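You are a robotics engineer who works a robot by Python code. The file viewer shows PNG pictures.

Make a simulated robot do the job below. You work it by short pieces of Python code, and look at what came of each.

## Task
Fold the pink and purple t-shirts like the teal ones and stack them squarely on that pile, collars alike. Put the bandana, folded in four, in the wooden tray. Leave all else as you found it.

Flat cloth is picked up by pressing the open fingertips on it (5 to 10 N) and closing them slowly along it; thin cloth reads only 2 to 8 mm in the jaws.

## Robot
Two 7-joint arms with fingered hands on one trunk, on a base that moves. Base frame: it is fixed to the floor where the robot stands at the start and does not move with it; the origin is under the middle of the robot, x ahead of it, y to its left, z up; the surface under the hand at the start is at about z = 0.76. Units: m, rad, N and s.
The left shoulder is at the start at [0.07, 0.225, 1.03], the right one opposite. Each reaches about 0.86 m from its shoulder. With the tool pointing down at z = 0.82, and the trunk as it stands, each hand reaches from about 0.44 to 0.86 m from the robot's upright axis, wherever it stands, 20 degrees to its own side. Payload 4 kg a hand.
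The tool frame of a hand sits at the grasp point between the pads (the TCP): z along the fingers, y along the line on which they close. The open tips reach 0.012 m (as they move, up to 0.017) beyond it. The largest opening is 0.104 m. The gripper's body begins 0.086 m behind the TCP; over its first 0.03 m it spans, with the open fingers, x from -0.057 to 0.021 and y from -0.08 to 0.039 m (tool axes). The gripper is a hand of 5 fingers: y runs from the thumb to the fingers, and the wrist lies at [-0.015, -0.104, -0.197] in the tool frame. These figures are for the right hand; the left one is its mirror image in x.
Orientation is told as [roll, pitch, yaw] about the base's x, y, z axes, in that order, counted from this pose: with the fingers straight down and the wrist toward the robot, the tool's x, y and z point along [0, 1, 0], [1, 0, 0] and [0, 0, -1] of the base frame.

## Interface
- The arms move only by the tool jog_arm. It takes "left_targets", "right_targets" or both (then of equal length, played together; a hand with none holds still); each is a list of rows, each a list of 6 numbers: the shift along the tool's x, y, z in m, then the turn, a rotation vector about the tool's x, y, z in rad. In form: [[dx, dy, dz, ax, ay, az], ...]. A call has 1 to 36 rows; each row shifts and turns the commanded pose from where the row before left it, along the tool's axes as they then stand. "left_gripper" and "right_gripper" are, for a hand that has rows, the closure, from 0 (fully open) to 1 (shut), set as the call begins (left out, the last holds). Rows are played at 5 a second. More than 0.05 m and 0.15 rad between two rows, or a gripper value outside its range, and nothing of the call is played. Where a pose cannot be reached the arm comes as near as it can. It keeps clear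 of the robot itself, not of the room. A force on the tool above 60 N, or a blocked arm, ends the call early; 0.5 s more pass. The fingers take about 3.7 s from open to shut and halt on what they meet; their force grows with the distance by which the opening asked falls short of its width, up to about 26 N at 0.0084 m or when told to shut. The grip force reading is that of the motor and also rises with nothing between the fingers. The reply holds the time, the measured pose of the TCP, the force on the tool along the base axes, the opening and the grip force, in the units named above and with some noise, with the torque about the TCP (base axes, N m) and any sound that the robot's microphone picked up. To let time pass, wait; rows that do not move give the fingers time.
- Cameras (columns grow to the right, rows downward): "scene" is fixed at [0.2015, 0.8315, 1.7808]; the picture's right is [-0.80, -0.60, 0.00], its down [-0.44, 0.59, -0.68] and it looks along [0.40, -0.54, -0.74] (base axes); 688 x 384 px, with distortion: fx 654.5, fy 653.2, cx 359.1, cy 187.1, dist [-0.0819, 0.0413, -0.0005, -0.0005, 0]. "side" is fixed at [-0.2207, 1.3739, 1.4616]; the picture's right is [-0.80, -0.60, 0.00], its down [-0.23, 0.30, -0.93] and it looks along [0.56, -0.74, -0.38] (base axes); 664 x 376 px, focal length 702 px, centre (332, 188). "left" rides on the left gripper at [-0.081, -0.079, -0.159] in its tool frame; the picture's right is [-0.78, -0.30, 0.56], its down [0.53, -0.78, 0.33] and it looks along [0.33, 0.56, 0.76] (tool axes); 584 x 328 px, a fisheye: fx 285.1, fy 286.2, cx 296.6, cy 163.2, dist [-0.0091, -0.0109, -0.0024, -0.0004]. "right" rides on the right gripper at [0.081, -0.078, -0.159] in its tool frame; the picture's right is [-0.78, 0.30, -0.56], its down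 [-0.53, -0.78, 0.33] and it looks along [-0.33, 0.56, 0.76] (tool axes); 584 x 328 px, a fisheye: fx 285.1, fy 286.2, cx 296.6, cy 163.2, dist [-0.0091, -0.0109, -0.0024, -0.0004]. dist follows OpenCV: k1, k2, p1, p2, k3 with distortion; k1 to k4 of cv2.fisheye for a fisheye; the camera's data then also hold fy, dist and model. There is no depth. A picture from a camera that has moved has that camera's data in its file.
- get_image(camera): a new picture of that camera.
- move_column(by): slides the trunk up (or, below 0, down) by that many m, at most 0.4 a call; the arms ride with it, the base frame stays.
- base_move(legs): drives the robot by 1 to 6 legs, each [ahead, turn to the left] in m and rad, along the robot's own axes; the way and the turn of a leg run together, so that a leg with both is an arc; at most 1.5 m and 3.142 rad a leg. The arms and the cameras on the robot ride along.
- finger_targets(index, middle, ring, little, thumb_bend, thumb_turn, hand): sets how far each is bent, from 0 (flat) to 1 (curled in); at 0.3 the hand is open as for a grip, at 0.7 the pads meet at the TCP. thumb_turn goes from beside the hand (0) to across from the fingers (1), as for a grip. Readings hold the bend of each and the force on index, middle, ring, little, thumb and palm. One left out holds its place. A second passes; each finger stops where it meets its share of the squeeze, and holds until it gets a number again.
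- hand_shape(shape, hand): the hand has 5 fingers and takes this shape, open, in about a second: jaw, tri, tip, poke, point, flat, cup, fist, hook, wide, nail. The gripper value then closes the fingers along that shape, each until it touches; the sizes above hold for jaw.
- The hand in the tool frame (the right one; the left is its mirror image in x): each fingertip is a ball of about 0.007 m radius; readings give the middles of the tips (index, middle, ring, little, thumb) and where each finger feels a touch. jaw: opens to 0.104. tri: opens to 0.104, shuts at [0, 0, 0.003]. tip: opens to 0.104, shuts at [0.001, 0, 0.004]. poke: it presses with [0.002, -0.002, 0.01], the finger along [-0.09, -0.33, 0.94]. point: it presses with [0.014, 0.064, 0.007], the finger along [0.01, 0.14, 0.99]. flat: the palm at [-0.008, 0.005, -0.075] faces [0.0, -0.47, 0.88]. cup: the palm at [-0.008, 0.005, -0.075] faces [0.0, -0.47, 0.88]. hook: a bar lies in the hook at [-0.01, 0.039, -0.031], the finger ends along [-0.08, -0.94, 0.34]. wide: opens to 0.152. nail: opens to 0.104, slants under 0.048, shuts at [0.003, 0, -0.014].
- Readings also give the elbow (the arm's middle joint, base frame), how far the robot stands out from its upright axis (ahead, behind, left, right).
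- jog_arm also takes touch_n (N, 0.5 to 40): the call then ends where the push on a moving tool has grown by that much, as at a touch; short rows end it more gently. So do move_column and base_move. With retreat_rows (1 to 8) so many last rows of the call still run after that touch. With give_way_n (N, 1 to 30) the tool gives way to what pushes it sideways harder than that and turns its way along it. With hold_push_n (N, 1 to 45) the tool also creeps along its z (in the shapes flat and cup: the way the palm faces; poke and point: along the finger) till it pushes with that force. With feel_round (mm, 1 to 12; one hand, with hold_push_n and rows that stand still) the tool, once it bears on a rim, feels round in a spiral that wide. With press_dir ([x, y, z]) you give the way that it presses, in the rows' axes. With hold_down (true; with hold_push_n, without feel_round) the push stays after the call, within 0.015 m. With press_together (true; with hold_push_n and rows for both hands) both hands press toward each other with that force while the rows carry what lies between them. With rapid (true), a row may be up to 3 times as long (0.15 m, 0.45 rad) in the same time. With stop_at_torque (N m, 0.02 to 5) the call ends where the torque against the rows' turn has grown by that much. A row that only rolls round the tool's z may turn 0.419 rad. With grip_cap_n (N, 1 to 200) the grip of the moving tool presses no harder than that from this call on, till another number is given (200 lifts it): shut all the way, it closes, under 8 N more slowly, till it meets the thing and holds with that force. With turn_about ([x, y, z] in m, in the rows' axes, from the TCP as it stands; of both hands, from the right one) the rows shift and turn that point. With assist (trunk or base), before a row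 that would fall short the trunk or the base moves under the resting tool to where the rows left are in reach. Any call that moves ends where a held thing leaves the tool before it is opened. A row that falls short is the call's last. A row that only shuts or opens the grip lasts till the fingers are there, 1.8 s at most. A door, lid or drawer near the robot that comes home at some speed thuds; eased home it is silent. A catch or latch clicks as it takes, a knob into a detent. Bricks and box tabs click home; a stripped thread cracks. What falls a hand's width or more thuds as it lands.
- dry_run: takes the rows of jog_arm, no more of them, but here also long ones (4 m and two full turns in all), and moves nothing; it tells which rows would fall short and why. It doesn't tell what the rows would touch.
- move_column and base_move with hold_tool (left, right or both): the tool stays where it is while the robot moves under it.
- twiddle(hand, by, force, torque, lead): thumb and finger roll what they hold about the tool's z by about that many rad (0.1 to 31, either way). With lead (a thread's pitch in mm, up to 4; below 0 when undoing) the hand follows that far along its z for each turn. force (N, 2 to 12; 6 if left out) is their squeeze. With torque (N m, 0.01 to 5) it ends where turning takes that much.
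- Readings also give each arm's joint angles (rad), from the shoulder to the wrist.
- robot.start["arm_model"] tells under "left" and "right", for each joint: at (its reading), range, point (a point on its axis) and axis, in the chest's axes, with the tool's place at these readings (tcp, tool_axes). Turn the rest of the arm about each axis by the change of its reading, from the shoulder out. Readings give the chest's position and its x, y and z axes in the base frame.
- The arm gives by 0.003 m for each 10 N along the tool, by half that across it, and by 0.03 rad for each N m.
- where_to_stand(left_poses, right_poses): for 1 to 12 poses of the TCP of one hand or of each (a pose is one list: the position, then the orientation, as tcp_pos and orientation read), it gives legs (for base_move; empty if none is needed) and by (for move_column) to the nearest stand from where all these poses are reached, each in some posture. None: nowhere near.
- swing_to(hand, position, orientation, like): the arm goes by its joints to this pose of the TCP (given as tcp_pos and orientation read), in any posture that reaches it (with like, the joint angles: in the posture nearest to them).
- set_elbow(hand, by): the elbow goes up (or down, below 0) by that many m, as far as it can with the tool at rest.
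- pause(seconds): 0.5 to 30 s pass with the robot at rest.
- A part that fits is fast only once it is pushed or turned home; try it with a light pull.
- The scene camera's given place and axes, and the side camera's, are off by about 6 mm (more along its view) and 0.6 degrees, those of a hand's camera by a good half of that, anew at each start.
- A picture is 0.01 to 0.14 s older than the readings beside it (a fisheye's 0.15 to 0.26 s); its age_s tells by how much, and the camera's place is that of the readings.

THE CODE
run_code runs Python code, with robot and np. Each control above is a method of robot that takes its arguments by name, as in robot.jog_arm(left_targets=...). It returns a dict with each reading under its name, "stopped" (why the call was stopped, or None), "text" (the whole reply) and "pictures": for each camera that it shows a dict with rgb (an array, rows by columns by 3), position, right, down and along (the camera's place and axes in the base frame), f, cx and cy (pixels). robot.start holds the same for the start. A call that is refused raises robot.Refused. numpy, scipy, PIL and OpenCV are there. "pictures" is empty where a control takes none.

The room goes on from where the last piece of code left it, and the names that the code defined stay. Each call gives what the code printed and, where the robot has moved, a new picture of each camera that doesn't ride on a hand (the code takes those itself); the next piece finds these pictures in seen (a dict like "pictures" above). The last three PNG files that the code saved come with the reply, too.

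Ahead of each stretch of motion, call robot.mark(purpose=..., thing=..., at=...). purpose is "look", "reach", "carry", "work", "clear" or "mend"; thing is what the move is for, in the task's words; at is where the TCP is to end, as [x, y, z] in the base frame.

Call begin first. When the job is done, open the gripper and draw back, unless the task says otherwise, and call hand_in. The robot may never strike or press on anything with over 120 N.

Request:
begin()

```text
The code runs in /workdir/runs/start0.
clock: 0.0
left_tcp_pos: [0.4133, 0.4229, 0.9448]
left_orientation: [0.003, 0.0, -0.004]
left_wrist_force: [0.0, 0.0, 0.0]
left_ft_torque: [0.0, 0.0, 0.0]
left_opening: 0.1037
left_grasp_force: 0.0
left_shape: jaw
left_bend: [0.3, 0.3, 0.3, 0.3, 0.3, 0.97]
left_finger forces: [0.1, 0.0, 0.0, 0.0, 0.0, 0.1]
left_fingertips: [[-0.0064, 0.0578, 0.0033], [0.0115, 0.0591, 0.0037], [0.028, 0.0608, 0.0003], [0.0423, 0.0574, -0.0191], [-0.0001, -0.0591, 0.0027]]
left_joint angles: [0.164, 1.223, 0.503, 2.155, 1.309, -1.735, 0.393]
left_elbow: [0.1041, 0.539, 0.931]
right_tcp_pos: [0.6041, -0.0867, 0.9771]
right_orientation: [-0.002, 0.0, 0.0]
right_wrist_force: [0.0, 0.0, 0.0]
right_ft_torque: [0.0, 0.0, 0.0]
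right_opening: 0.1037
right_grasp_force: 0.1
right_shape: jaw
right_bend: [0.3, 0.3, 0.3, 0.3, 0.3, 0.97]
right_finger forces: [0.0, 0.0, 0.1, 0.0, 0.0, 0.0]
right_fingertips: [[0.0058, 0.0576, 0.0028], [-0.0116, 0.0592, 0.0037], [-0.0282, 0.0586, -0.0005], [-0.043, 0.0571, -0.0188], [0.0005, -0.0591, 0.0015]]
right_joint angles: [1.471, 0.396, -0.972, 1.625, 0.887, -1.805, 0.932]
right_elbow: [0.38, -0.337, 1.011]
trunk travel left (down, up): [-0.525, 0.415]
robot x, y, heading: [0.0012, -0.0035, -0.003]
stands out: [0.68, 0.27, 0.61, 0.41]
chest position: [0.0002, 0.0002, 1.0303]
chest axes: [[1.0, 0.0, -0.0002], [0.0, 1.0, -0.0001], [0.0002, 0.0001, 1.0]]
at 0 s; pictures: scene, side
```

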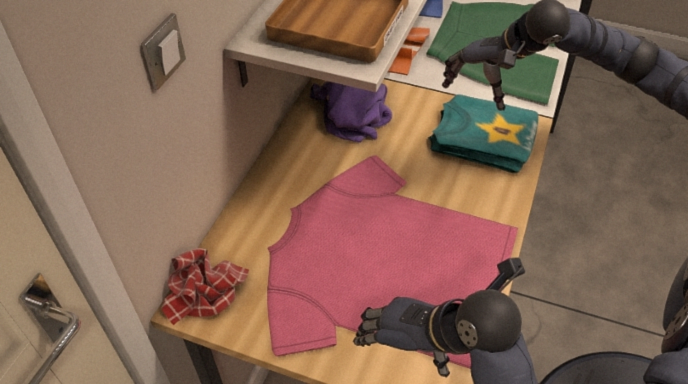

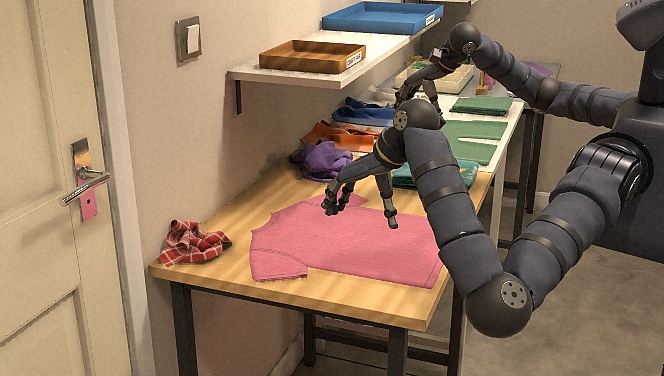

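```python
import numpy as np, cv2, json
from PIL import Image
print(robot.start.keys())
for k,v in robot.start.items():
    if k not in ('pictures','text'): print(k, v)
P={}
for c in ['scene','side','left','right']:
    r=robot.get_image(camera=c)
    p=r['pictures'][c] if 'pictures' in r else r
    P[c]=p
    print(c,{k:v for k,v in p.items() if k!='rgb'})
def save(p,name,s=2,crop=None):
    im=p['rgb'] if isinstance(p,dict) else p
    if crop is not None:
        x0,y0,x1,y1=crop; im=im[y0:y1,x0:x1]
    im=cv2.resize(np.ascontiguousarray(im),None,fx=s,fy=s,interpolation=cv2.INTER_CUBIC)
    Image.fromarray(im).save(name)
save(P['scene'],'scene.png',2.5);save(P['left'],'left.png',2);save(P['right'],'right.png',2)
```

```text
dict_keys(['stopped', 'text', 'clock', 'left_tcp_pos', 'left_orientation', 'left_wrist_force', 'left_ft_torque', 'left_opening', 'left_grasp_force', 'left_shape', 'left_bend', 'left_finger forces', 'left_fingertips', 'left_joint angles', 'left_elbow', 'right_tcp_pos', 'right_orientation', 'right_wrist_force', 'right_ft_torque', 'right_opening', 'right_grasp_force', 'right_shape', 'right_bend', 'right_finger forces', 'right_fingertips', 'right_joint angles', 'right_elbow', 'trunk travel left (down, up)', 'robot x, y, heading', 'stands out', 'chest position', 'chest axes', 'pictures', 'arm_model'])
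stopped None
clock 0.0
left_tcp_pos [0.4133, 0.4229, 0.9448]
left_orientation [0.003, 0.0, -0.004]
left_wrist_force [0.0, 0.0, 0.0]
left_ft_torque [0.0, 0.0, 0.0]
left_opening 0.1037
left_grasp_force 0.0
left_shape jaw
left_bend [0.3, 0.3, 0.3, 0.3, 0.3, 0.97]
left_finger forces [0.1, 0.0, 0.0, 0.0, 0.0, 0.1]
left_fingertips [[-0.0064, 0.0578, 0.0033], [0.0115, 0.0591, 0.0037], [0.028, 0.0608, 0.0003], [0.0423, 0.0574, -0.0191], [-0.0001, -0.0591, 0.0027]]
left_joint angles [0.164, 1.223, 0.503, 2.155, 1.309, -1.735, 0.393]
left_elbow [0.1041, 0.539, 0.931]
right_tcp_pos [0.6041, -0.0867, 0.9771]
right_orientation [-0.002, 0.0, 0.0]
right_wrist_force [0.0, 0.0, 0.0]
right_ft_torque [0.0, 0.0, 0.0]
right_opening 0.1037
right_grasp_force 0.1
right_shape jaw
right_bend [0.3, 0.3, 0.3, 0.3, 0.3, 0.97]
right_finger forces [0.0, 0.0, 0.1, 0.0, 0.0, 0.0]
right_fingertips [[0.0058, 0.0576, 0.0028], [-0.0116, 0.0592, 0.0037], [-0.0282, 0.0586, -0.0005], [-0.043, 0.0571, -0.0188], [0.0005, -0.0591, 0.0015]]
right_joint angles [1.471, 0.396, -0.972, 1.625, 0.887, -1.805, 0.932]
right_elbow [0.38, -0.337, 1.011]
trunk travel left (down, up) [-0.525, 0.415]
robot x, y, heading [0.0012, -0.0035, -0.003]
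stands out [0.68, 0.27, 0.61, 0.41]
chest position [0.0002, 0.0002, 1.0303]
chest axes [[1.0, 0.0, -0.0002], [0.0, 1.0, -0.0001], [0.0002, 0.0001, 1.0]]
arm_model {'left': {'at': [0.16476, 1.22313, 0.50231, 2.15583, 1.30935, -1.73416, 0.39287], 'range': [[-1.15192, 2.96706], [-0.40143, 2.56563], [-2.56563, 2.56563], [0.03491, 2.51327], [-2.86234, 2.86234], [-2.00713, 2.00713], [-3.00197, 3.00197]], 'point': [[0.0698, 0.1548, 0.0001], [0.0698, 0.2248, 0.0001], [0.0754, 0.3179, -0.0331], [0.1041, 0.5384, -0.0989], [0.1761, 0.5179, -0.0308], [0.3085, 0.4373, 0.112], [0.3416, 0.4373, 0.0682]], 'axis': [[0.0, -1.0, -0.0001], [0.9864, 0.0, 0.1641], [-0.0559, -0.9402, 0.3359], [0.6101, -0.2985, -0.734], [-0.6281, 0.3826, -0.6776], [-0.309, -0.9218, -0.234], [-0.6025, -0.0006, 0.7981]], 'slides': [False, False, False, False, False, False, False], 'tcp': [0.413, 0.4226, -0.0852], 'tool_axes': [[0.0038, 1.0, 0.0036], [1.0, -0.0038, 0.0009], [0.0009, 0.0036, -1.0]]}, 'right': {'at': [1.47079, 0.39619, -0.97232, 1.62403, 0.88698, -1.80432, 0.93235], 'range': [[-1.15192, 2.96706], [-0.40143, 2.56563], [-2.56563, 2.56563], [0.03491, 2.51327], [-2.86234, 2.86234], [-2.00713, 2.00713], [-3.00197, 3.00197]], 'point': [[0.0698, -0.1552, 0.0001], [0.0698, -0.2252, 0.0], [0.1607, -0.2634, -0.0091], [0.3802, -0.3372, -0.0197], [0.4311, -0.2666, 0.0319], [0.4994, -0.1018, 0.1443], [0.5325, -0.1019, 0.1003]], 'axis': [[0.0, -1.0, -0.0001], [-0.0996, 0.0001, -0.995], [0.918, -0.3859, -0.092], [-0.134, -0.5199, 0.8437], [0.3239, 0.7816, 0.5331], [0.6414, -0.5956, 0.4836], [0.6017, -0.0006, -0.7987]], 'slides': [False, False, False, False, False, False, False], 'tcp': [0.6038, -0.087, -0.053], 'tool_axes': [[0.0001, 1.0, -0.0007], [1.0, -0.0001, -0.0002], [-0.0002, -0.0007, -1.0]]}}
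scene {'position': array([0.2015, 0.8315, 1.7808]), 'right': array([-0.8036, -0.5952,  0.    ]), 'down': array([-0.4383,  0.5917, -0.6766]), 'along': array([ 0.4027, -0.5437, -0.7364]), 'f': 654.5, 'cx': 359.1, 'cy': 187.1, 'fy': 653.2, 'dist': array([-0.0819,  0.0413, -0.0005, -0.0005,  0.    ]), 'model': 'radial', 'age_s': 0.107}
side {'position': array([-0.2207,  1.3739,  1.4616]), 'right': array([-0.7984, -0.6022,  0.    ]), 'down': array([-0.2261,  0.2997, -0.9268]), 'along': array([ 0.5581, -0.74  , -0.3754]), 'f': 701.6, 'cx': 332.0, 'cy': 188.0, 'age_s': 0.083}
left {'position': array([0.3349, 0.341 , 1.103 ]), 'right': array([-0.299 , -0.7729, -0.5596]), 'down': array([-0.7735,  0.5397, -0.3321]), 'along': array([ 0.5588,  0.3335, -0.7593]), 'f': 285.1, 'cx': 296.6, 'cy': 163.2, 'fy': 286.2, 'dist': array([-0.0091, -0.0109, -0.0024, -0.0004]), 'model': 'fisheye', 'age_s': 0.242}
right {'position': array([ 0.527 , -0.0059,  1.1345]), 'right': array([ 0.2946, -0.7757,  0.5581]), 'down': array([-0.7773, -0.5343, -0.3323]), 'along': array([ 0.5559, -0.3359, -0.7604]), 'f': 285.1, 'cx': 296.6, 'cy': 163.2, 'fy': 286.2, 'dist': array([-0.0091, -0.0109, -0.0024, -0.0004]), 'model': 'fisheye', 'age_s': 0.245}
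at 0 s; pictures: scene.png, left.png, right.png
```

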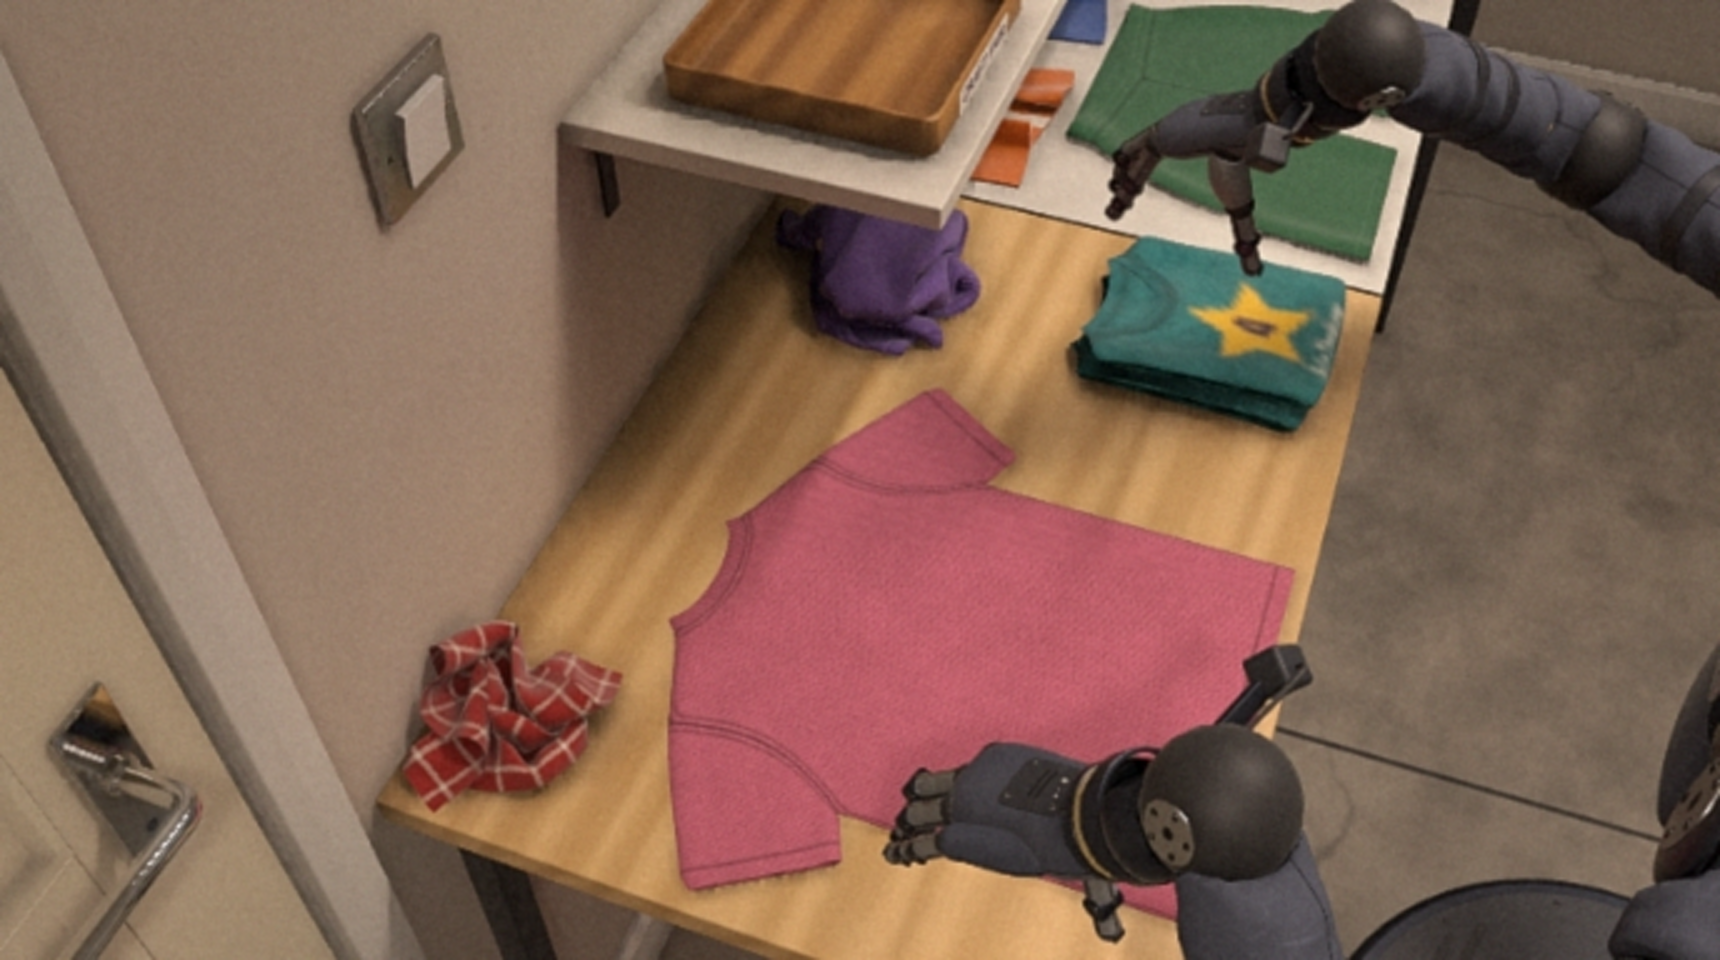

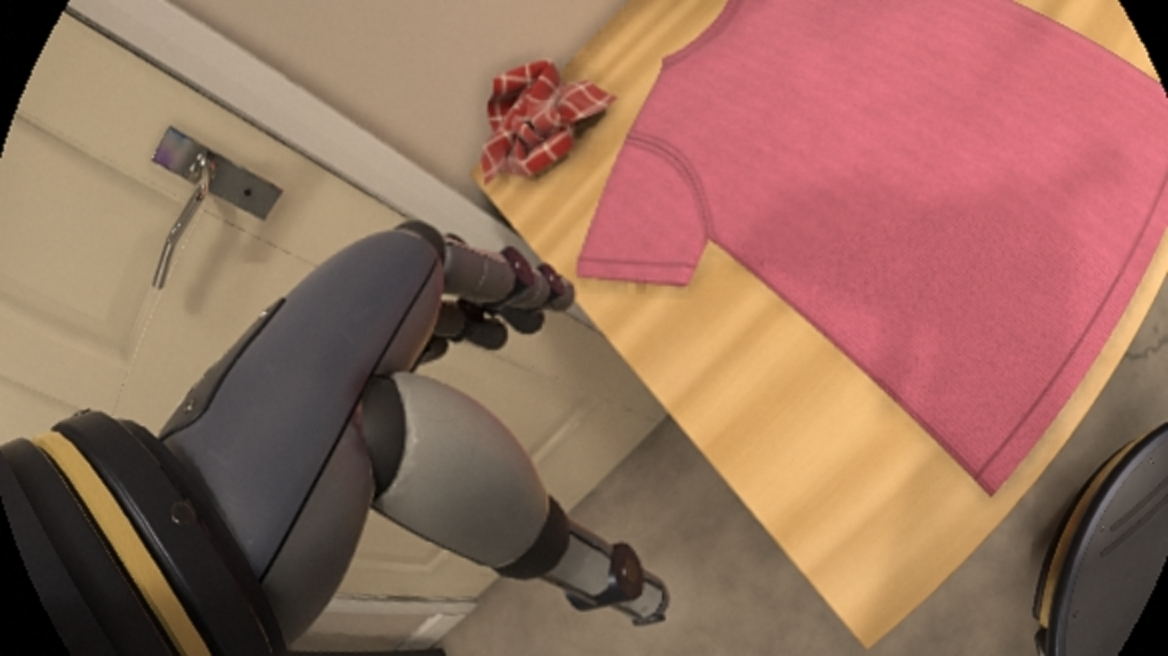

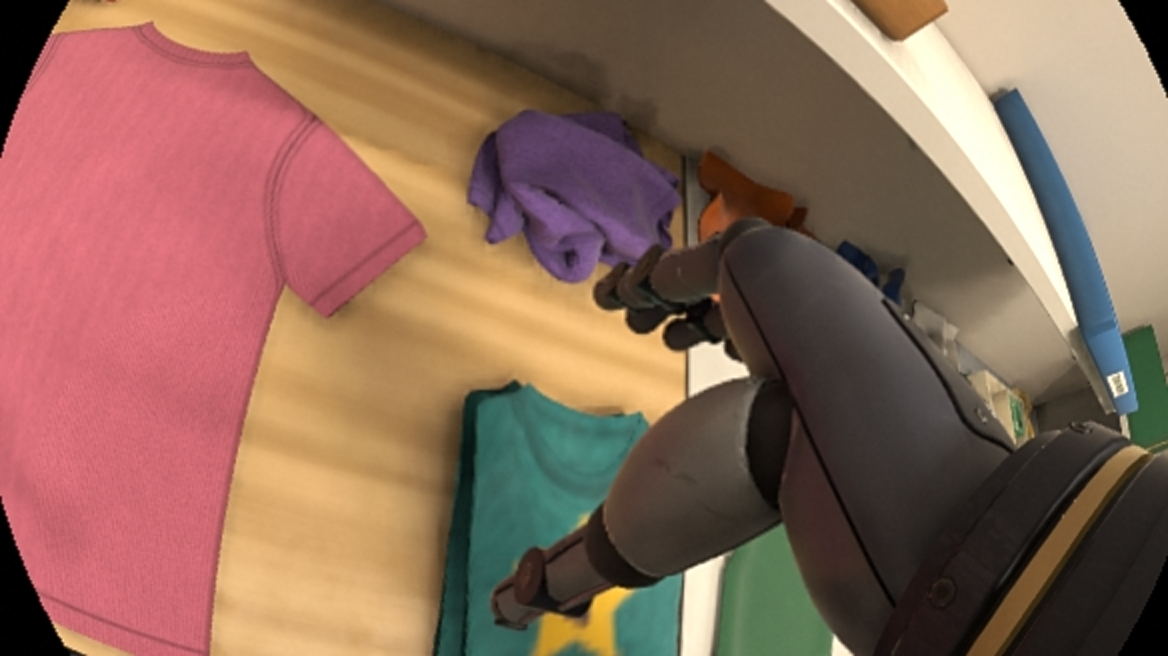

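```python
from scipy.spatial.transform import Rotation as Rot
def camR(p): return np.stack([p['right'],p['down'],p['along']],1)
def proj(p,X):
    X=np.asarray(X,float); sh=X.shape[:-1]; X=X.reshape(-1,3)
    c=(X-p['position'])@camR(p)
    fx=p['f']; fy=p.get('fy',fx); m=p.get('model',None)
    if m=='fisheye':
        r=np.hypot(c[:,0],c[:,1])+1e-12; th=np.arctan2(r,c[:,2]); k=p['dist']
        thd=th*(1+k[0]*th**2+k[1]*th**4+k[2]*th**6+k[3]*th**8)
        x=c[:,0]/r*thd; y=c[:,1]/r*thd
        bad=th>1.25
    else:
        x=c[:,0]/c[:,2]; y=c[:,1]/c[:,2]; bad=(c[:,2]<=0)|(np.hypot(x,y)>0.9)
        if m=='radial':
            k1,k2,p1,p2,k3=p['dist']; r2=x*x+y*y; d=1+k1*r2+k2*r2*r2+k3*r2**3
            x,y=x*d+2*p1*x*y+p2*(r2+2*x*x), y*d+p1*(r2+2*y*y)+2*p2*x*y
    uv=np.stack([fx*x+p['cx'],fy*y+p['cy']],1); uv[bad]=-1000
    return uv.reshape(sh+(2,))
def ray(p,u,v):
    fx=p['f']; fy=p.get('fy',fx); m=p.get('model',None)
    x=(u-p['cx'])/fx; y=(v-p['cy'])/fy
    if m=='fisheye':
        thd=np.hypot(x,y)+1e-12; th=thd; k=p['dist']
        for _ in range(30): th=thd/(1+k[0]*th**2+k[1]*th**4+k[2]*th**6+k[3]*th**8)
        d=np.array([x/thd*np.sin(th),y/thd*np.sin(th),np.cos(th)])
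    else:
        if m=='radial':
            K=np.array([[fx,0,p['cx']],[0,fy,p['cy']],[0,0,1.]])
            x,y=cv2.undistortPoints(np.array([[[u,v]]],float),K,np.array(p['dist'],float))[0,0]
        d=np.array([x,y,1.])
    d=camR(p)@d; return d/np.linalg.norm(d)
def onz(p,u,v,z=0.76):
    d=ray(p,u,v); t=(z-p['position'][2])/d[2]; return p['position']+t*d
def tri(*obs):
    A=np.zeros((3,3)); b=np.zeros(3); L=[]
    for p,u,v in obs:
        d=ray(p,u,v); M=np.eye(3)-np.outer(d,d); A+=M; b+=M@p['position']; L.append((M,p['position']))
    X=np.linalg.solve(A,b); return X.round(4),[round(float(np.linalg.norm(M@(X-o))),4) for M,o in L]
def ortho(p,name=None,z=0.76,xr=(0.25,1.05),yr=(-0.40,0.65),res=0.0008,grid=0.05,pts=None,gain=1.0):
    xs=np.arange(xr[1],xr[0],-res); ys=np.arange(yr[1],yr[0],-res)
    XX,YY=np.meshgrid(xs,ys,indexing='ij')
    uv=proj(p,np.stack([XX,YY,np.full_like(XX,z)],-1)).astype(np.float32)
    im=cv2.remap(np.ascontiguousarray(p['rgb']),uv[...,0],uv[...,1],cv2.INTER_CUBIC)
    if gain!=1: im=np.clip(im.astype(float)*gain,0,255).astype(np.uint8)
    if grid:
        ov=im.copy()
        for x in np.arange(np.ceil(xr[0]/grid)*grid,xr[1],grid):
            r=int(round((xr[1]-x)/res)); cv2.line(ov,(0,r),(im.shape[1],r),(255,255,255),1)
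        for y in np.arange(np.ceil(yr[0]/grid)*grid,yr[1],grid):
            c=int(round((yr[1]-y)/res)); cv2.line(ov,(c,0),(c,im.shape[0]),(255,255,255),1)
        im=cv2.addWeighted(ov,0.25,im,0.75,0)
        for x in np.arange(np.ceil(xr[0]/grid)*grid,xr[1],grid):
            r=int(round((xr[1]-x)/res)); cv2.putText(im,'%.2f'%x,(2,r+4),cv2.FONT_HERSHEY_SIMPLEX,0.45,(0,255,255),1,cv2.LINE_AA)
        for y in np.arange(np.ceil(yr[0]/grid)*grid,yr[1],grid):
            c=int(round((yr[1]-y)/res)); cv2.putText(im,'%.2f'%y,(c-18,14),cv2.FONT_HERSHEY_SIMPLEX,0.45,(0,255,255),1,cv2.LINE_AA)
    if pts is not None:
        for q in pts: cv2.circle(im,(int((yr[1]-q[1])/res),int((xr[1]-q[0])/res)),4,(0,255,0),-1)
    if name: Image.fromarray(im).save(name)
    return im
P0=dict(P)
ortho(P['scene'],'o1.png');ortho(P['right'],'o2.png');save(P['side'],'side.png',2.5)
```

```text
at 0 s; pictures: o1.png, o2.png, side.png
```

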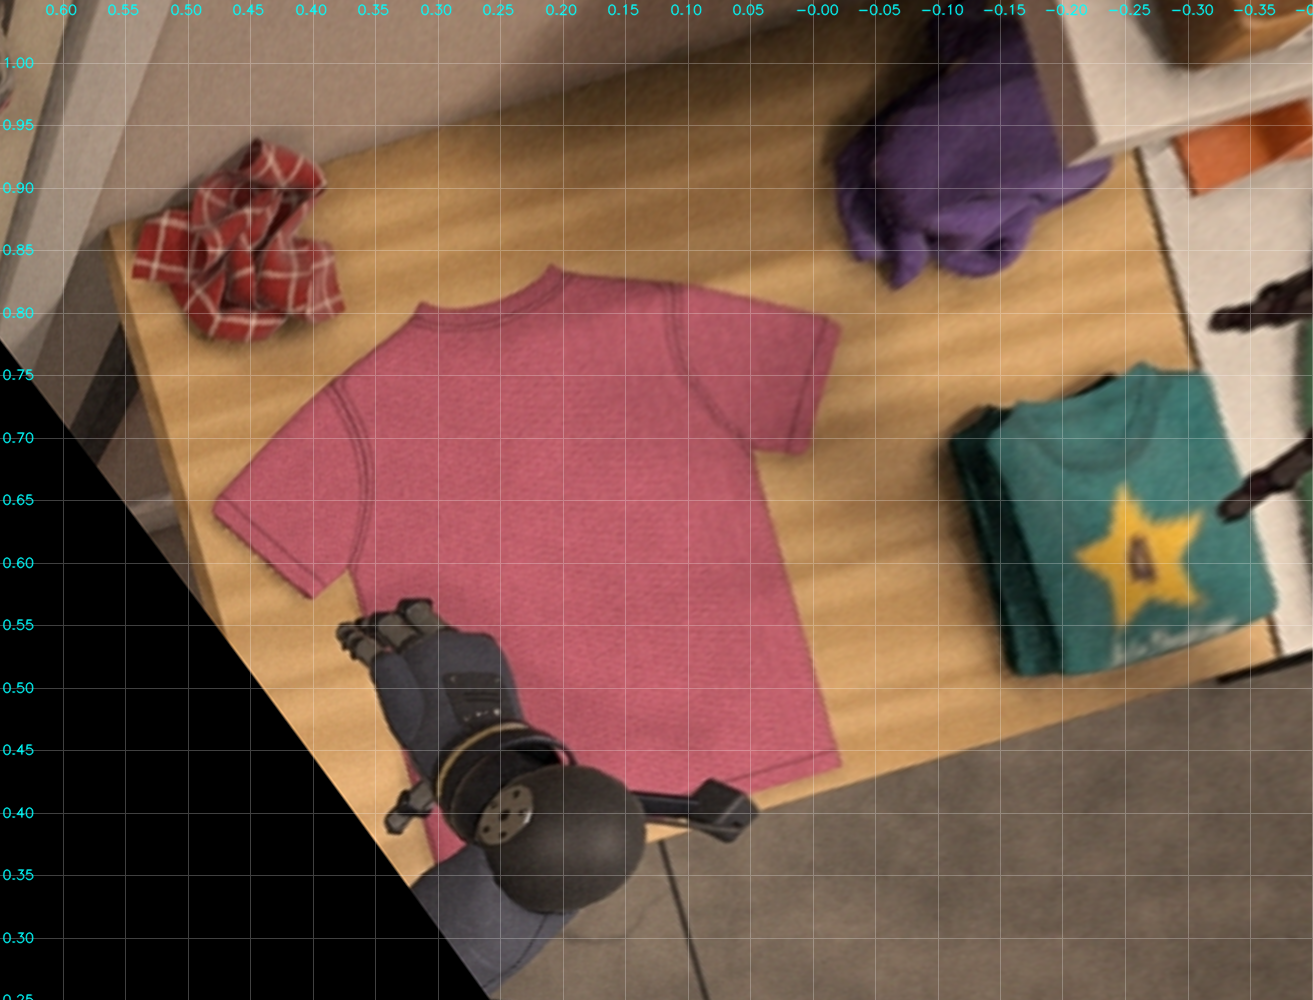

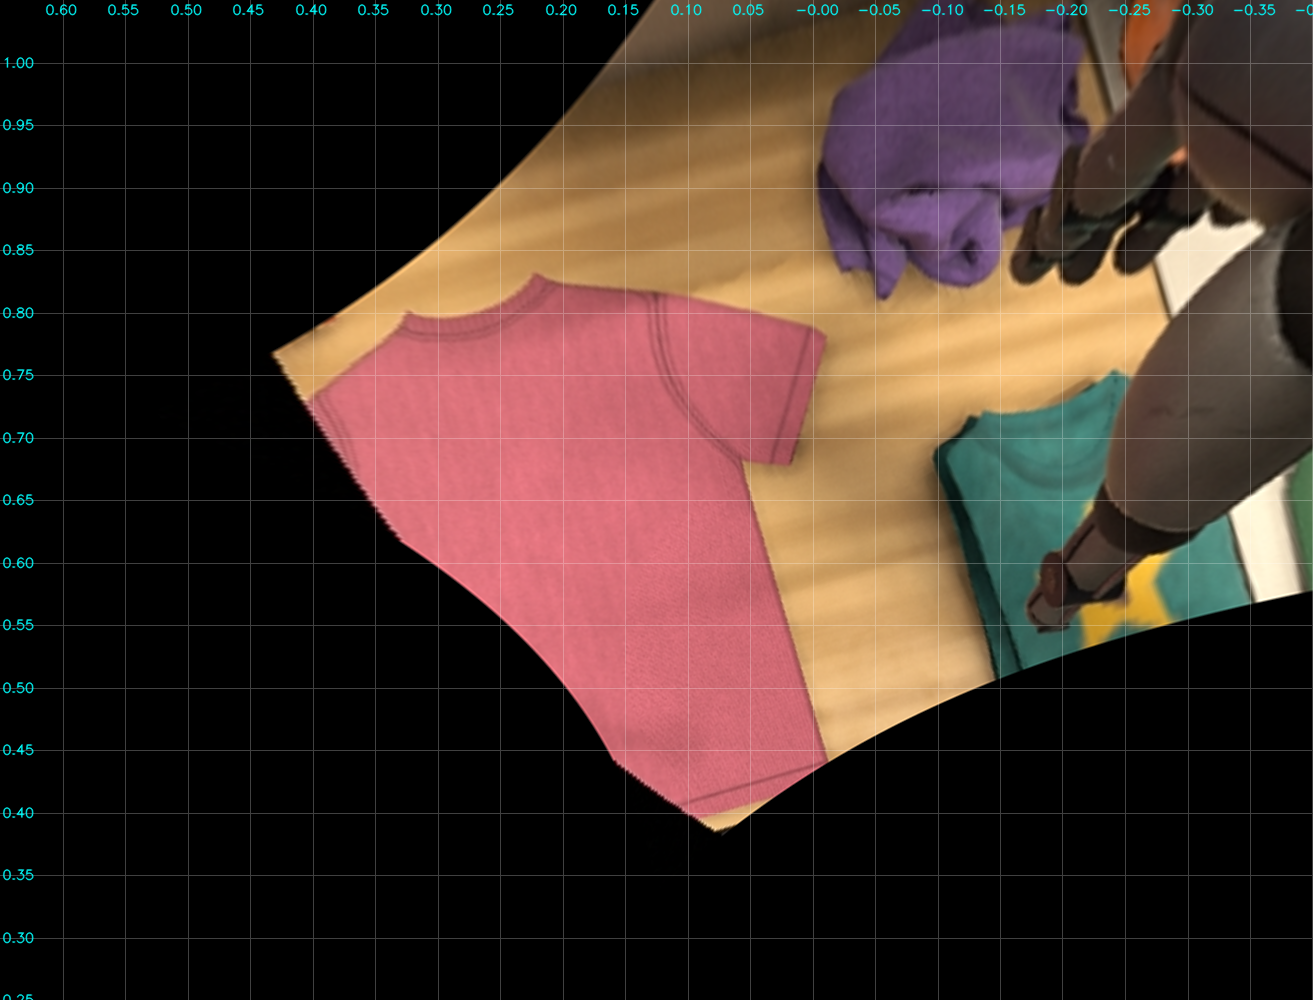

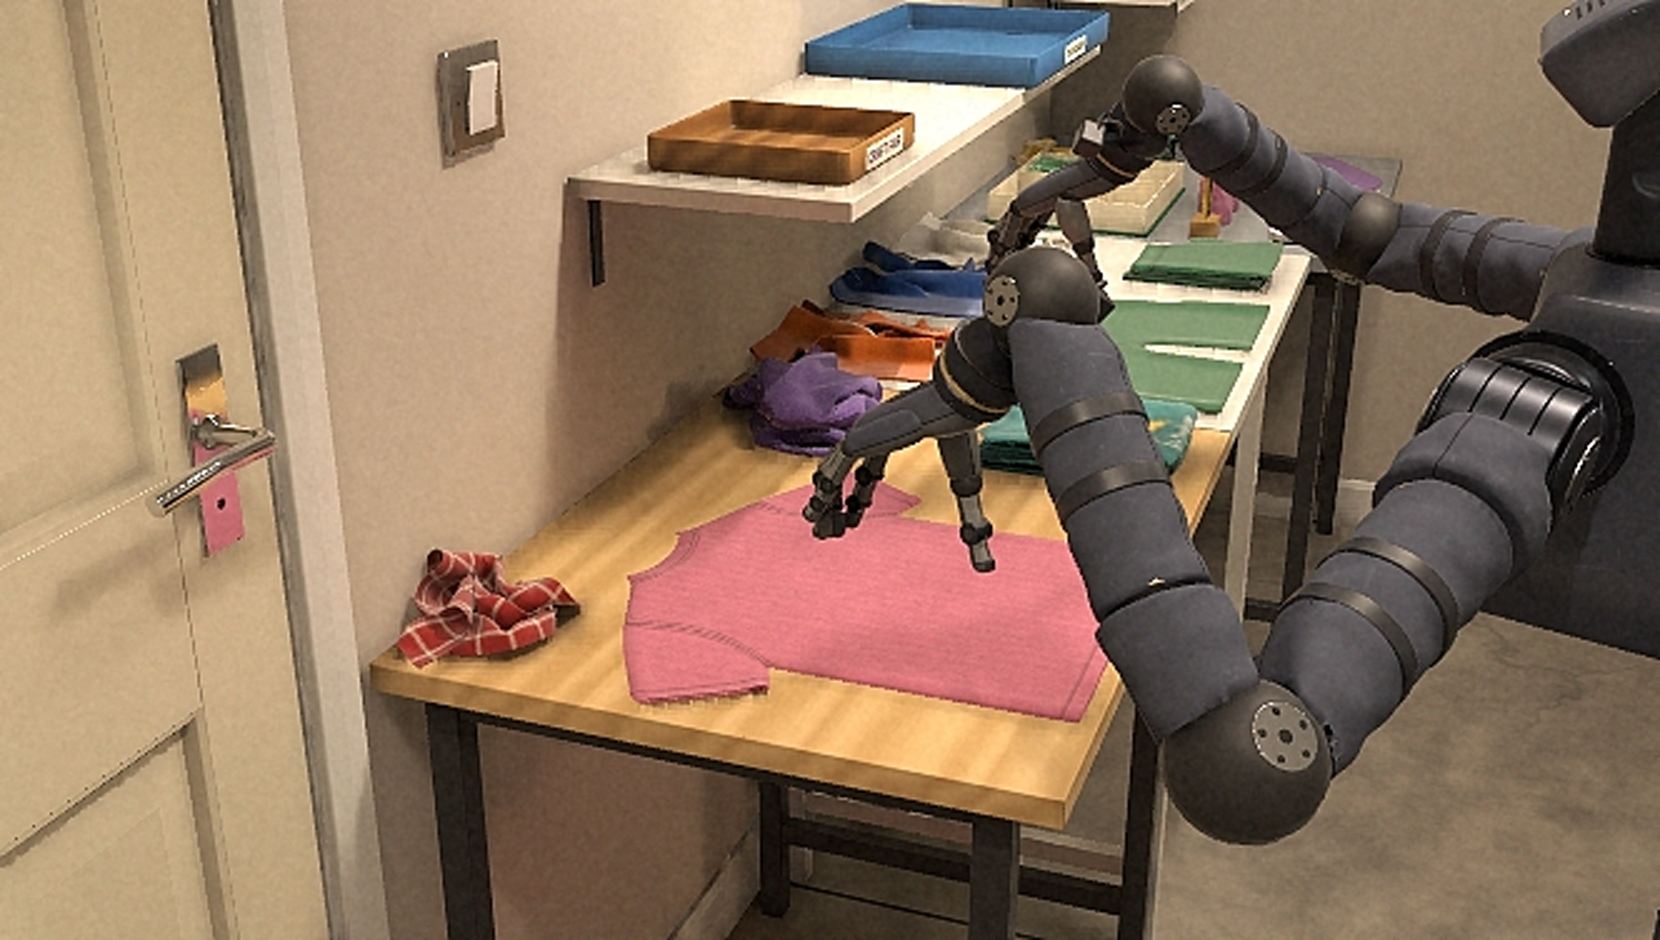

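```python
def avg(cam,n=6):
    ps=[robot.get_image(camera=cam)['pictures'][cam] for _ in range(n)]
    p=dict(ps[-1]); p['rgb']=np.mean([q['rgb'].astype(float) for q in ps],0).astype(np.uint8); return p
S=avg('scene'); D=avg('side'); L=avg('left'); R=avg('right')
print(robot.get_image(camera='scene').get('clock'))
save(S,'a.png',8,(415,80,565,185)); save(R,'b.png',6,(200,170,360,328)); ortho(L,'o3.png')
k=2.5
print('shelf front-left top', tri((S,940/k,211/k),(D,853/k,205/k)))
print('shelf back-left top', tri((S,560/k,124/k),(D,569/k,179/k)))
print('tray fl top', tri((S,935/k,121/k),(D,848/k,152/k)))
print('tray bl top', tri((S,665/k,63/k),(D,650/k,141/k)))
print('table bl', tri((S,379/k,801/k),(D,371/k,665/k),(L,473/2,177/2)))
print('collar L', tri((S,671/k,621/k),(D,628/k,577/k),(L,664/2,58/2),(R,152/2,22/2)))
print('collar R', tri((S,728/k,521/k),(D,678/k,533/k),(R,247/2,52/2)))
print('sleeve L tip', tri((S,687/k,888/k),(D,636/k,701/k),(L,577/2,276/2)))
print('sleeve R tip', tri((S,938/k,389/k),(R,427/2,235/2)))
print('armpit R', tri((S,989/k,485/k),(R,287/2,285/2)))
print('hem L', tri((D,1080/k,720/k),(L,991/2,497/2)))
print('table fl', tri((D,1064/k,802/k),(L,868/2,648/2)))
```

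```text
None
shelf front-left top (array([0.6986, 0.1166, 1.089 ]), [0.0024, 0.0024])
shelf back-left top (array([0.9767, 0.1967, 1.089 ]), [0.0027, 0.0027])
tray fl top (array([0.7314, 0.0789, 1.1268]), [0.0031, 0.0031])
tray bl top (array([0.9342, 0.1271, 1.1196]), [0.0028, 0.0028])
table bl (array([0.8665, 0.5657, 0.758 ]), [0.0036, 0.0031, 0.003])
collar L (array([0.802 , 0.3188, 0.7638]), [0.0023, 0.0047, 0.0019, 0.0038])
collar R (array([0.8317, 0.2171, 0.7652]), [0.0042, 0.0041, 0.0038])
sleeve L tip (array([0.6389, 0.486 , 0.7657]), [0.0031, 0.003, 0.003])
sleeve R tip (array([ 0.7797, -0.0113,  0.7683]), [0.0027, 0.0027])
armpit R (array([0.6813, 0.0536, 0.7666]), [0.0018, 0.0018])
hem L (array([0.3377, 0.3071, 0.7713]), [0.0026, 0.0026])
table fl (array([0.295 , 0.4052, 0.7637]), [0.0025, 0.0025])
at 0 s; pictures: a.png, b.png, o3.png
```

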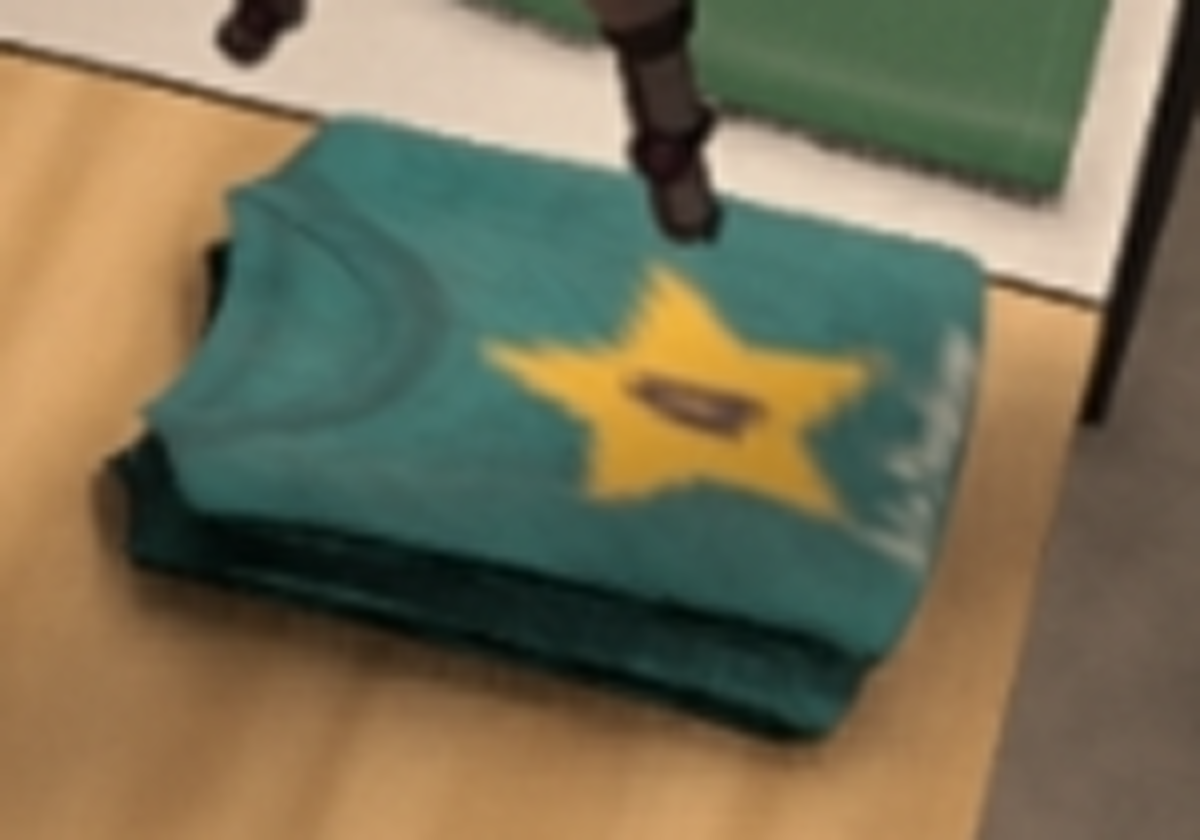

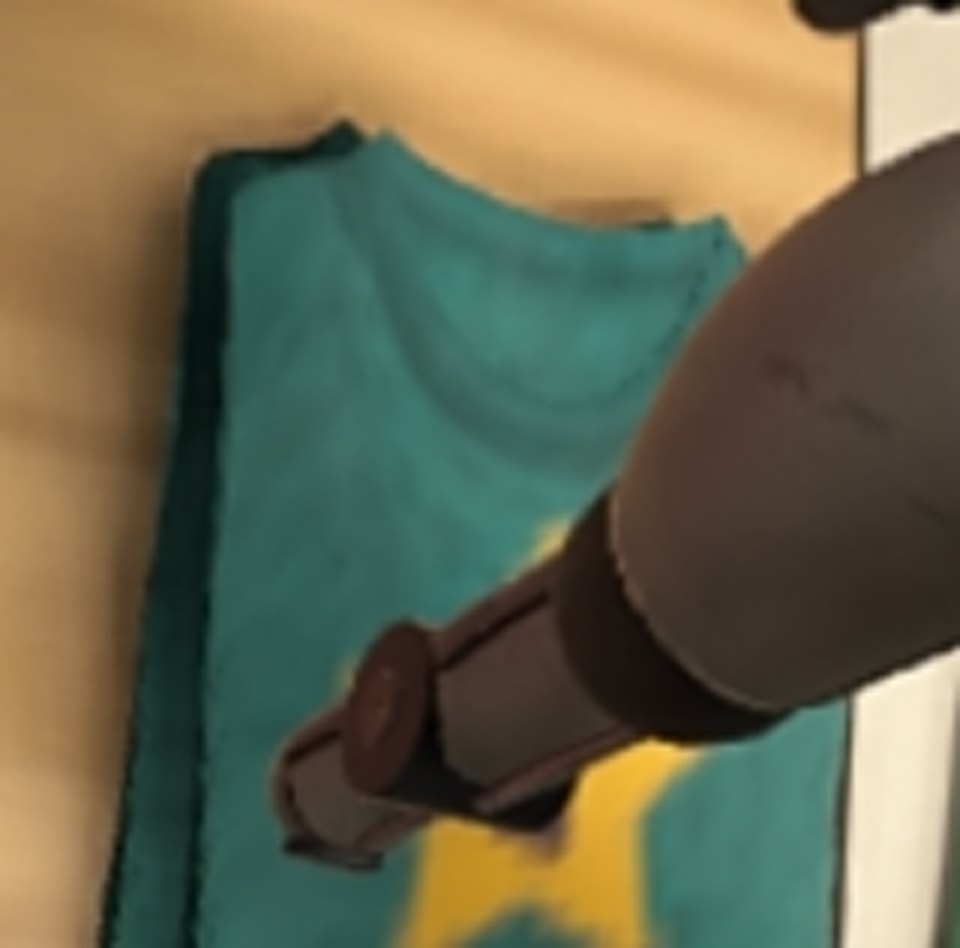

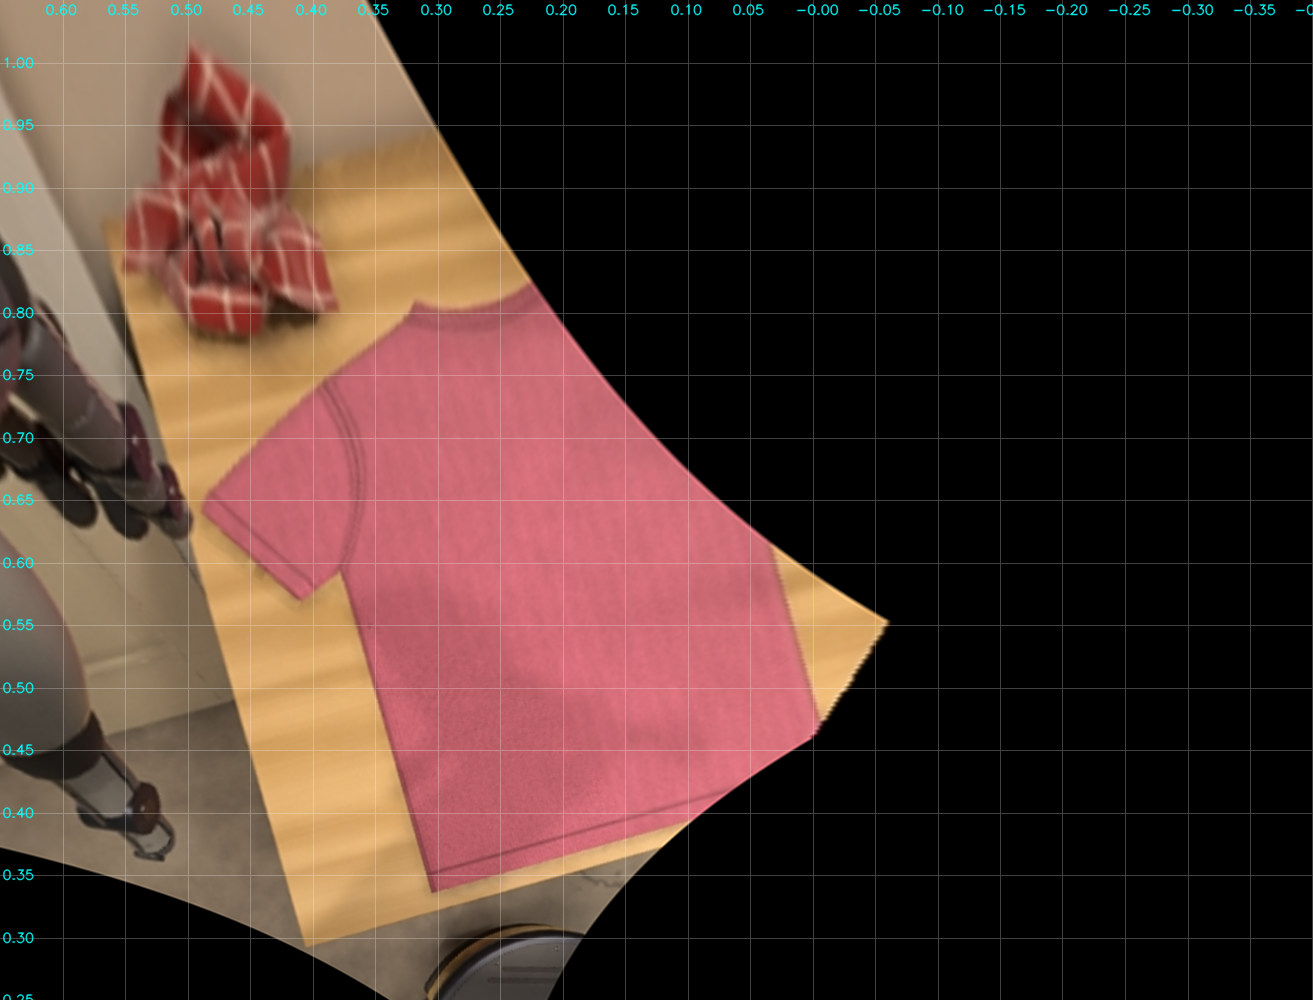

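```python
from scipy.optimize import least_squares
k=2.5
def sa(x,y): return (415+(x+.5)/8-.5,80+(y+.5)/8-.5)
def rb(x,y): return (200+(x+.5)/6-.5,170+(y+.5)/6-.5)
def f25(x,y): return ((x+.5)/2.5-.5,(y+.5)/2.5-.5)
def f2(x,y): return ((x+.5)/2-.5,(y+.5)/2-.5)
obs={
'shelfF':({'S':f25(940,211),'D':f25(853,205)},None),
'shelfB':({'S':f25(560,124),'D':f25(569,179)},None),
'tbl':({'S':f25(379,801),'D':f25(371,665),'L':f2(473,177)},0.76),
'cL':({'S':f25(671,621),'D':f25(628,577),'L':f2(664,58),'R':f2(152,22)},0.765),
'cR':({'S':f25(728,521),'D':f25(678,533),'R':f2(247,52)},0.765),
'sL':({'S':f25(687,888),'D':f25(636,701),'L':f2(577,276)},0.764),
'sL2':({'S':f25(840,860),'D':f25(768,688),'L':f2(688,285)},0.764),
'aL':({'S':f25(840,814),'D':f25(770,667),'L':f2(710,239)},0.764),
'sR':({'S':f25(938,389),'R':f2(427,235)},0.764),
'sR2':({'S':f25(1015,460),'D':f25(921,500),'R':f2(329,318)},0.764),
'aR':({'S':f25(989,485),'R':f2(287,285)},0.764),
'hL':({'D':f25(1080,720),'L':f2(991,497)},0.764),
'tfl':({'D':f25(1064,802),'L':f2(868,648)},0.76),
'tcL':({'S':sa(143,410),'R':rb(385,130)},None),
'tcR':({'S':sa(228,190),'R':rb(722,214)},None),
'tbL':({'S':sa(105,465),'R':rb(345,118)},None),
}
cams={'S':S,'D':D,'L':L,'R':R}
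def adj(p,x):
    q=dict(p); Rm=Rot.from_rotvec(x[3:6]).as_matrix()
    q['position']=p['position']+x[:3]
    for a in ('right','down','along'): q[a]=Rm@p[a]
    return q
names=list(obs); X0=np.array([tri(*[(cams[c],*uv) for c,uv in obs[n][0].items()])[0] for n in names])
def res(x):
    cs={c:adj(cams[c],x[6*i:6*i+6]) for i,c in enumerate('SDLR')}; X=x[24:].reshape(-1,3); r=[]
    for i,c in enumerate('SDLR'):
        s=1 if c in 'SD' else 0.55
        r+=list(x[6*i:6*i+3]/(0.005*s))+list(x[6*i+3:6*i+6]/(0.007*s))
    for n,Xi in zip(names,X):
        for c,uv in obs[n][0].items(): r+=list((proj(cs[c],Xi)-uv)/0.7)
        if obs[n][1]: r.append((Xi[2]-obs[n][1])/0.003)
    return np.array(r)
sol=least_squares(res,np.r_[np.zeros(24),X0.ravel()],loss='soft_l1')
CAL={c:sol.x[6*i:6*i+6] for i,c in enumerate('SDLR')}
for c in CAL: print(c,CAL[c].round(4))
XX=dict(zip(names,sol.x[24:].reshape(-1,3)))
d=XX['tbl']-XX['tfl']; TH=np.arctan2(d[1],d[0]); O=np.r_[XX['tfl'][:2],0]; print('TH',TH,np.degrees(TH),O)
RT=Rot.from_euler('z',TH).as_matrix()
def T2B(q): return np.asarray(q,float)@RT.T+O
def B2T(q): return (np.asarray(q,float)-O)@RT
for n in names: print(n,B2T(XX[n]).round(4))
Sc=adj(S,CAL['S'])
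print('hemR',B2T(onz(Sc,*f25(1294,569),0.764)).round(4))
print('table fr',B2T(onz(Sc,*f25(1381,295),0.76)).round(4))
zt=(XX['tcL'][2]+XX['tcR'][2])/2
for n,q in dict(nl=(880,660),nr=(985,262),fr=(340,118),fl=(190,510)).items(): print('teal top',n,B2T(onz(Sc,*sa(*q),zt-0.005)).round(4))
for n,q in dict(nl=(825,740),fl=(135,565)).items(): print('teal bottom',n,B2T(onz(Sc,*sa(*q),0.765)).round(4))
print('robot',B2T([0,0,0]))
```

```text
S [-0.0027  0.0019  0.0005  0.002   0.0013 -0.0014]
D [-0.0005 -0.0001 -0.0009  0.0021 -0.0001 -0.005 ]
L [ 0.     -0.0005 -0.0015  0.0006  0.      0.0008]
R [ 0.0009  0.     -0.0002 -0.0005 -0.0003 -0.0006]
TH 0.2766632373762486 15.851635848085095 [0.29301159 0.40415709 0.        ]
shelfF [ 0.3067 -0.3865  1.0865]
shelfB [ 0.5943 -0.3832  1.0883]
tbl [0.5912 0.     0.7588]
cL [ 0.4634 -0.2204  0.7635]
cR [ 0.4637 -0.3265  0.7647]
sL [ 0.3519 -0.0146  0.7649]
sL2 [ 0.262  -0.0712  0.7654]
aL [ 0.2759 -0.1068  0.7639]
sR [ 0.3547 -0.5322  0.765 ]
sR2 [ 0.2653 -0.4782  0.764 ]
aR [ 0.2778 -0.4427  0.7633]
hL [ 0.0142 -0.1069  0.7667]
tfl [0.     0.     0.7604]
tcL [ 0.2505 -0.62    0.7963]
tcR [ 0.2539 -0.7192  0.7965]
tbL [ 0.2599 -0.62    0.7727]
hemR [ 0.0187 -0.4412  0.764 ]
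table fr [ 0.0066 -0.8042  0.76  ]
teal top nl [ 0.0398 -0.6008  0.7914]
teal top nr [ 0.0418 -0.7728  0.7914]
teal top fr [ 0.2331 -0.7689  0.7914]
teal top fl [ 0.2287 -0.5912  0.7914]
teal bottom nl [ 0.0484 -0.593   0.765 ]
teal bottom fl [ 0.2424 -0.592   0.765 ]
robot [-0.39226343 -0.30875257  0.        ]
at 0 s; pictures: none, as the robot has not moved
```

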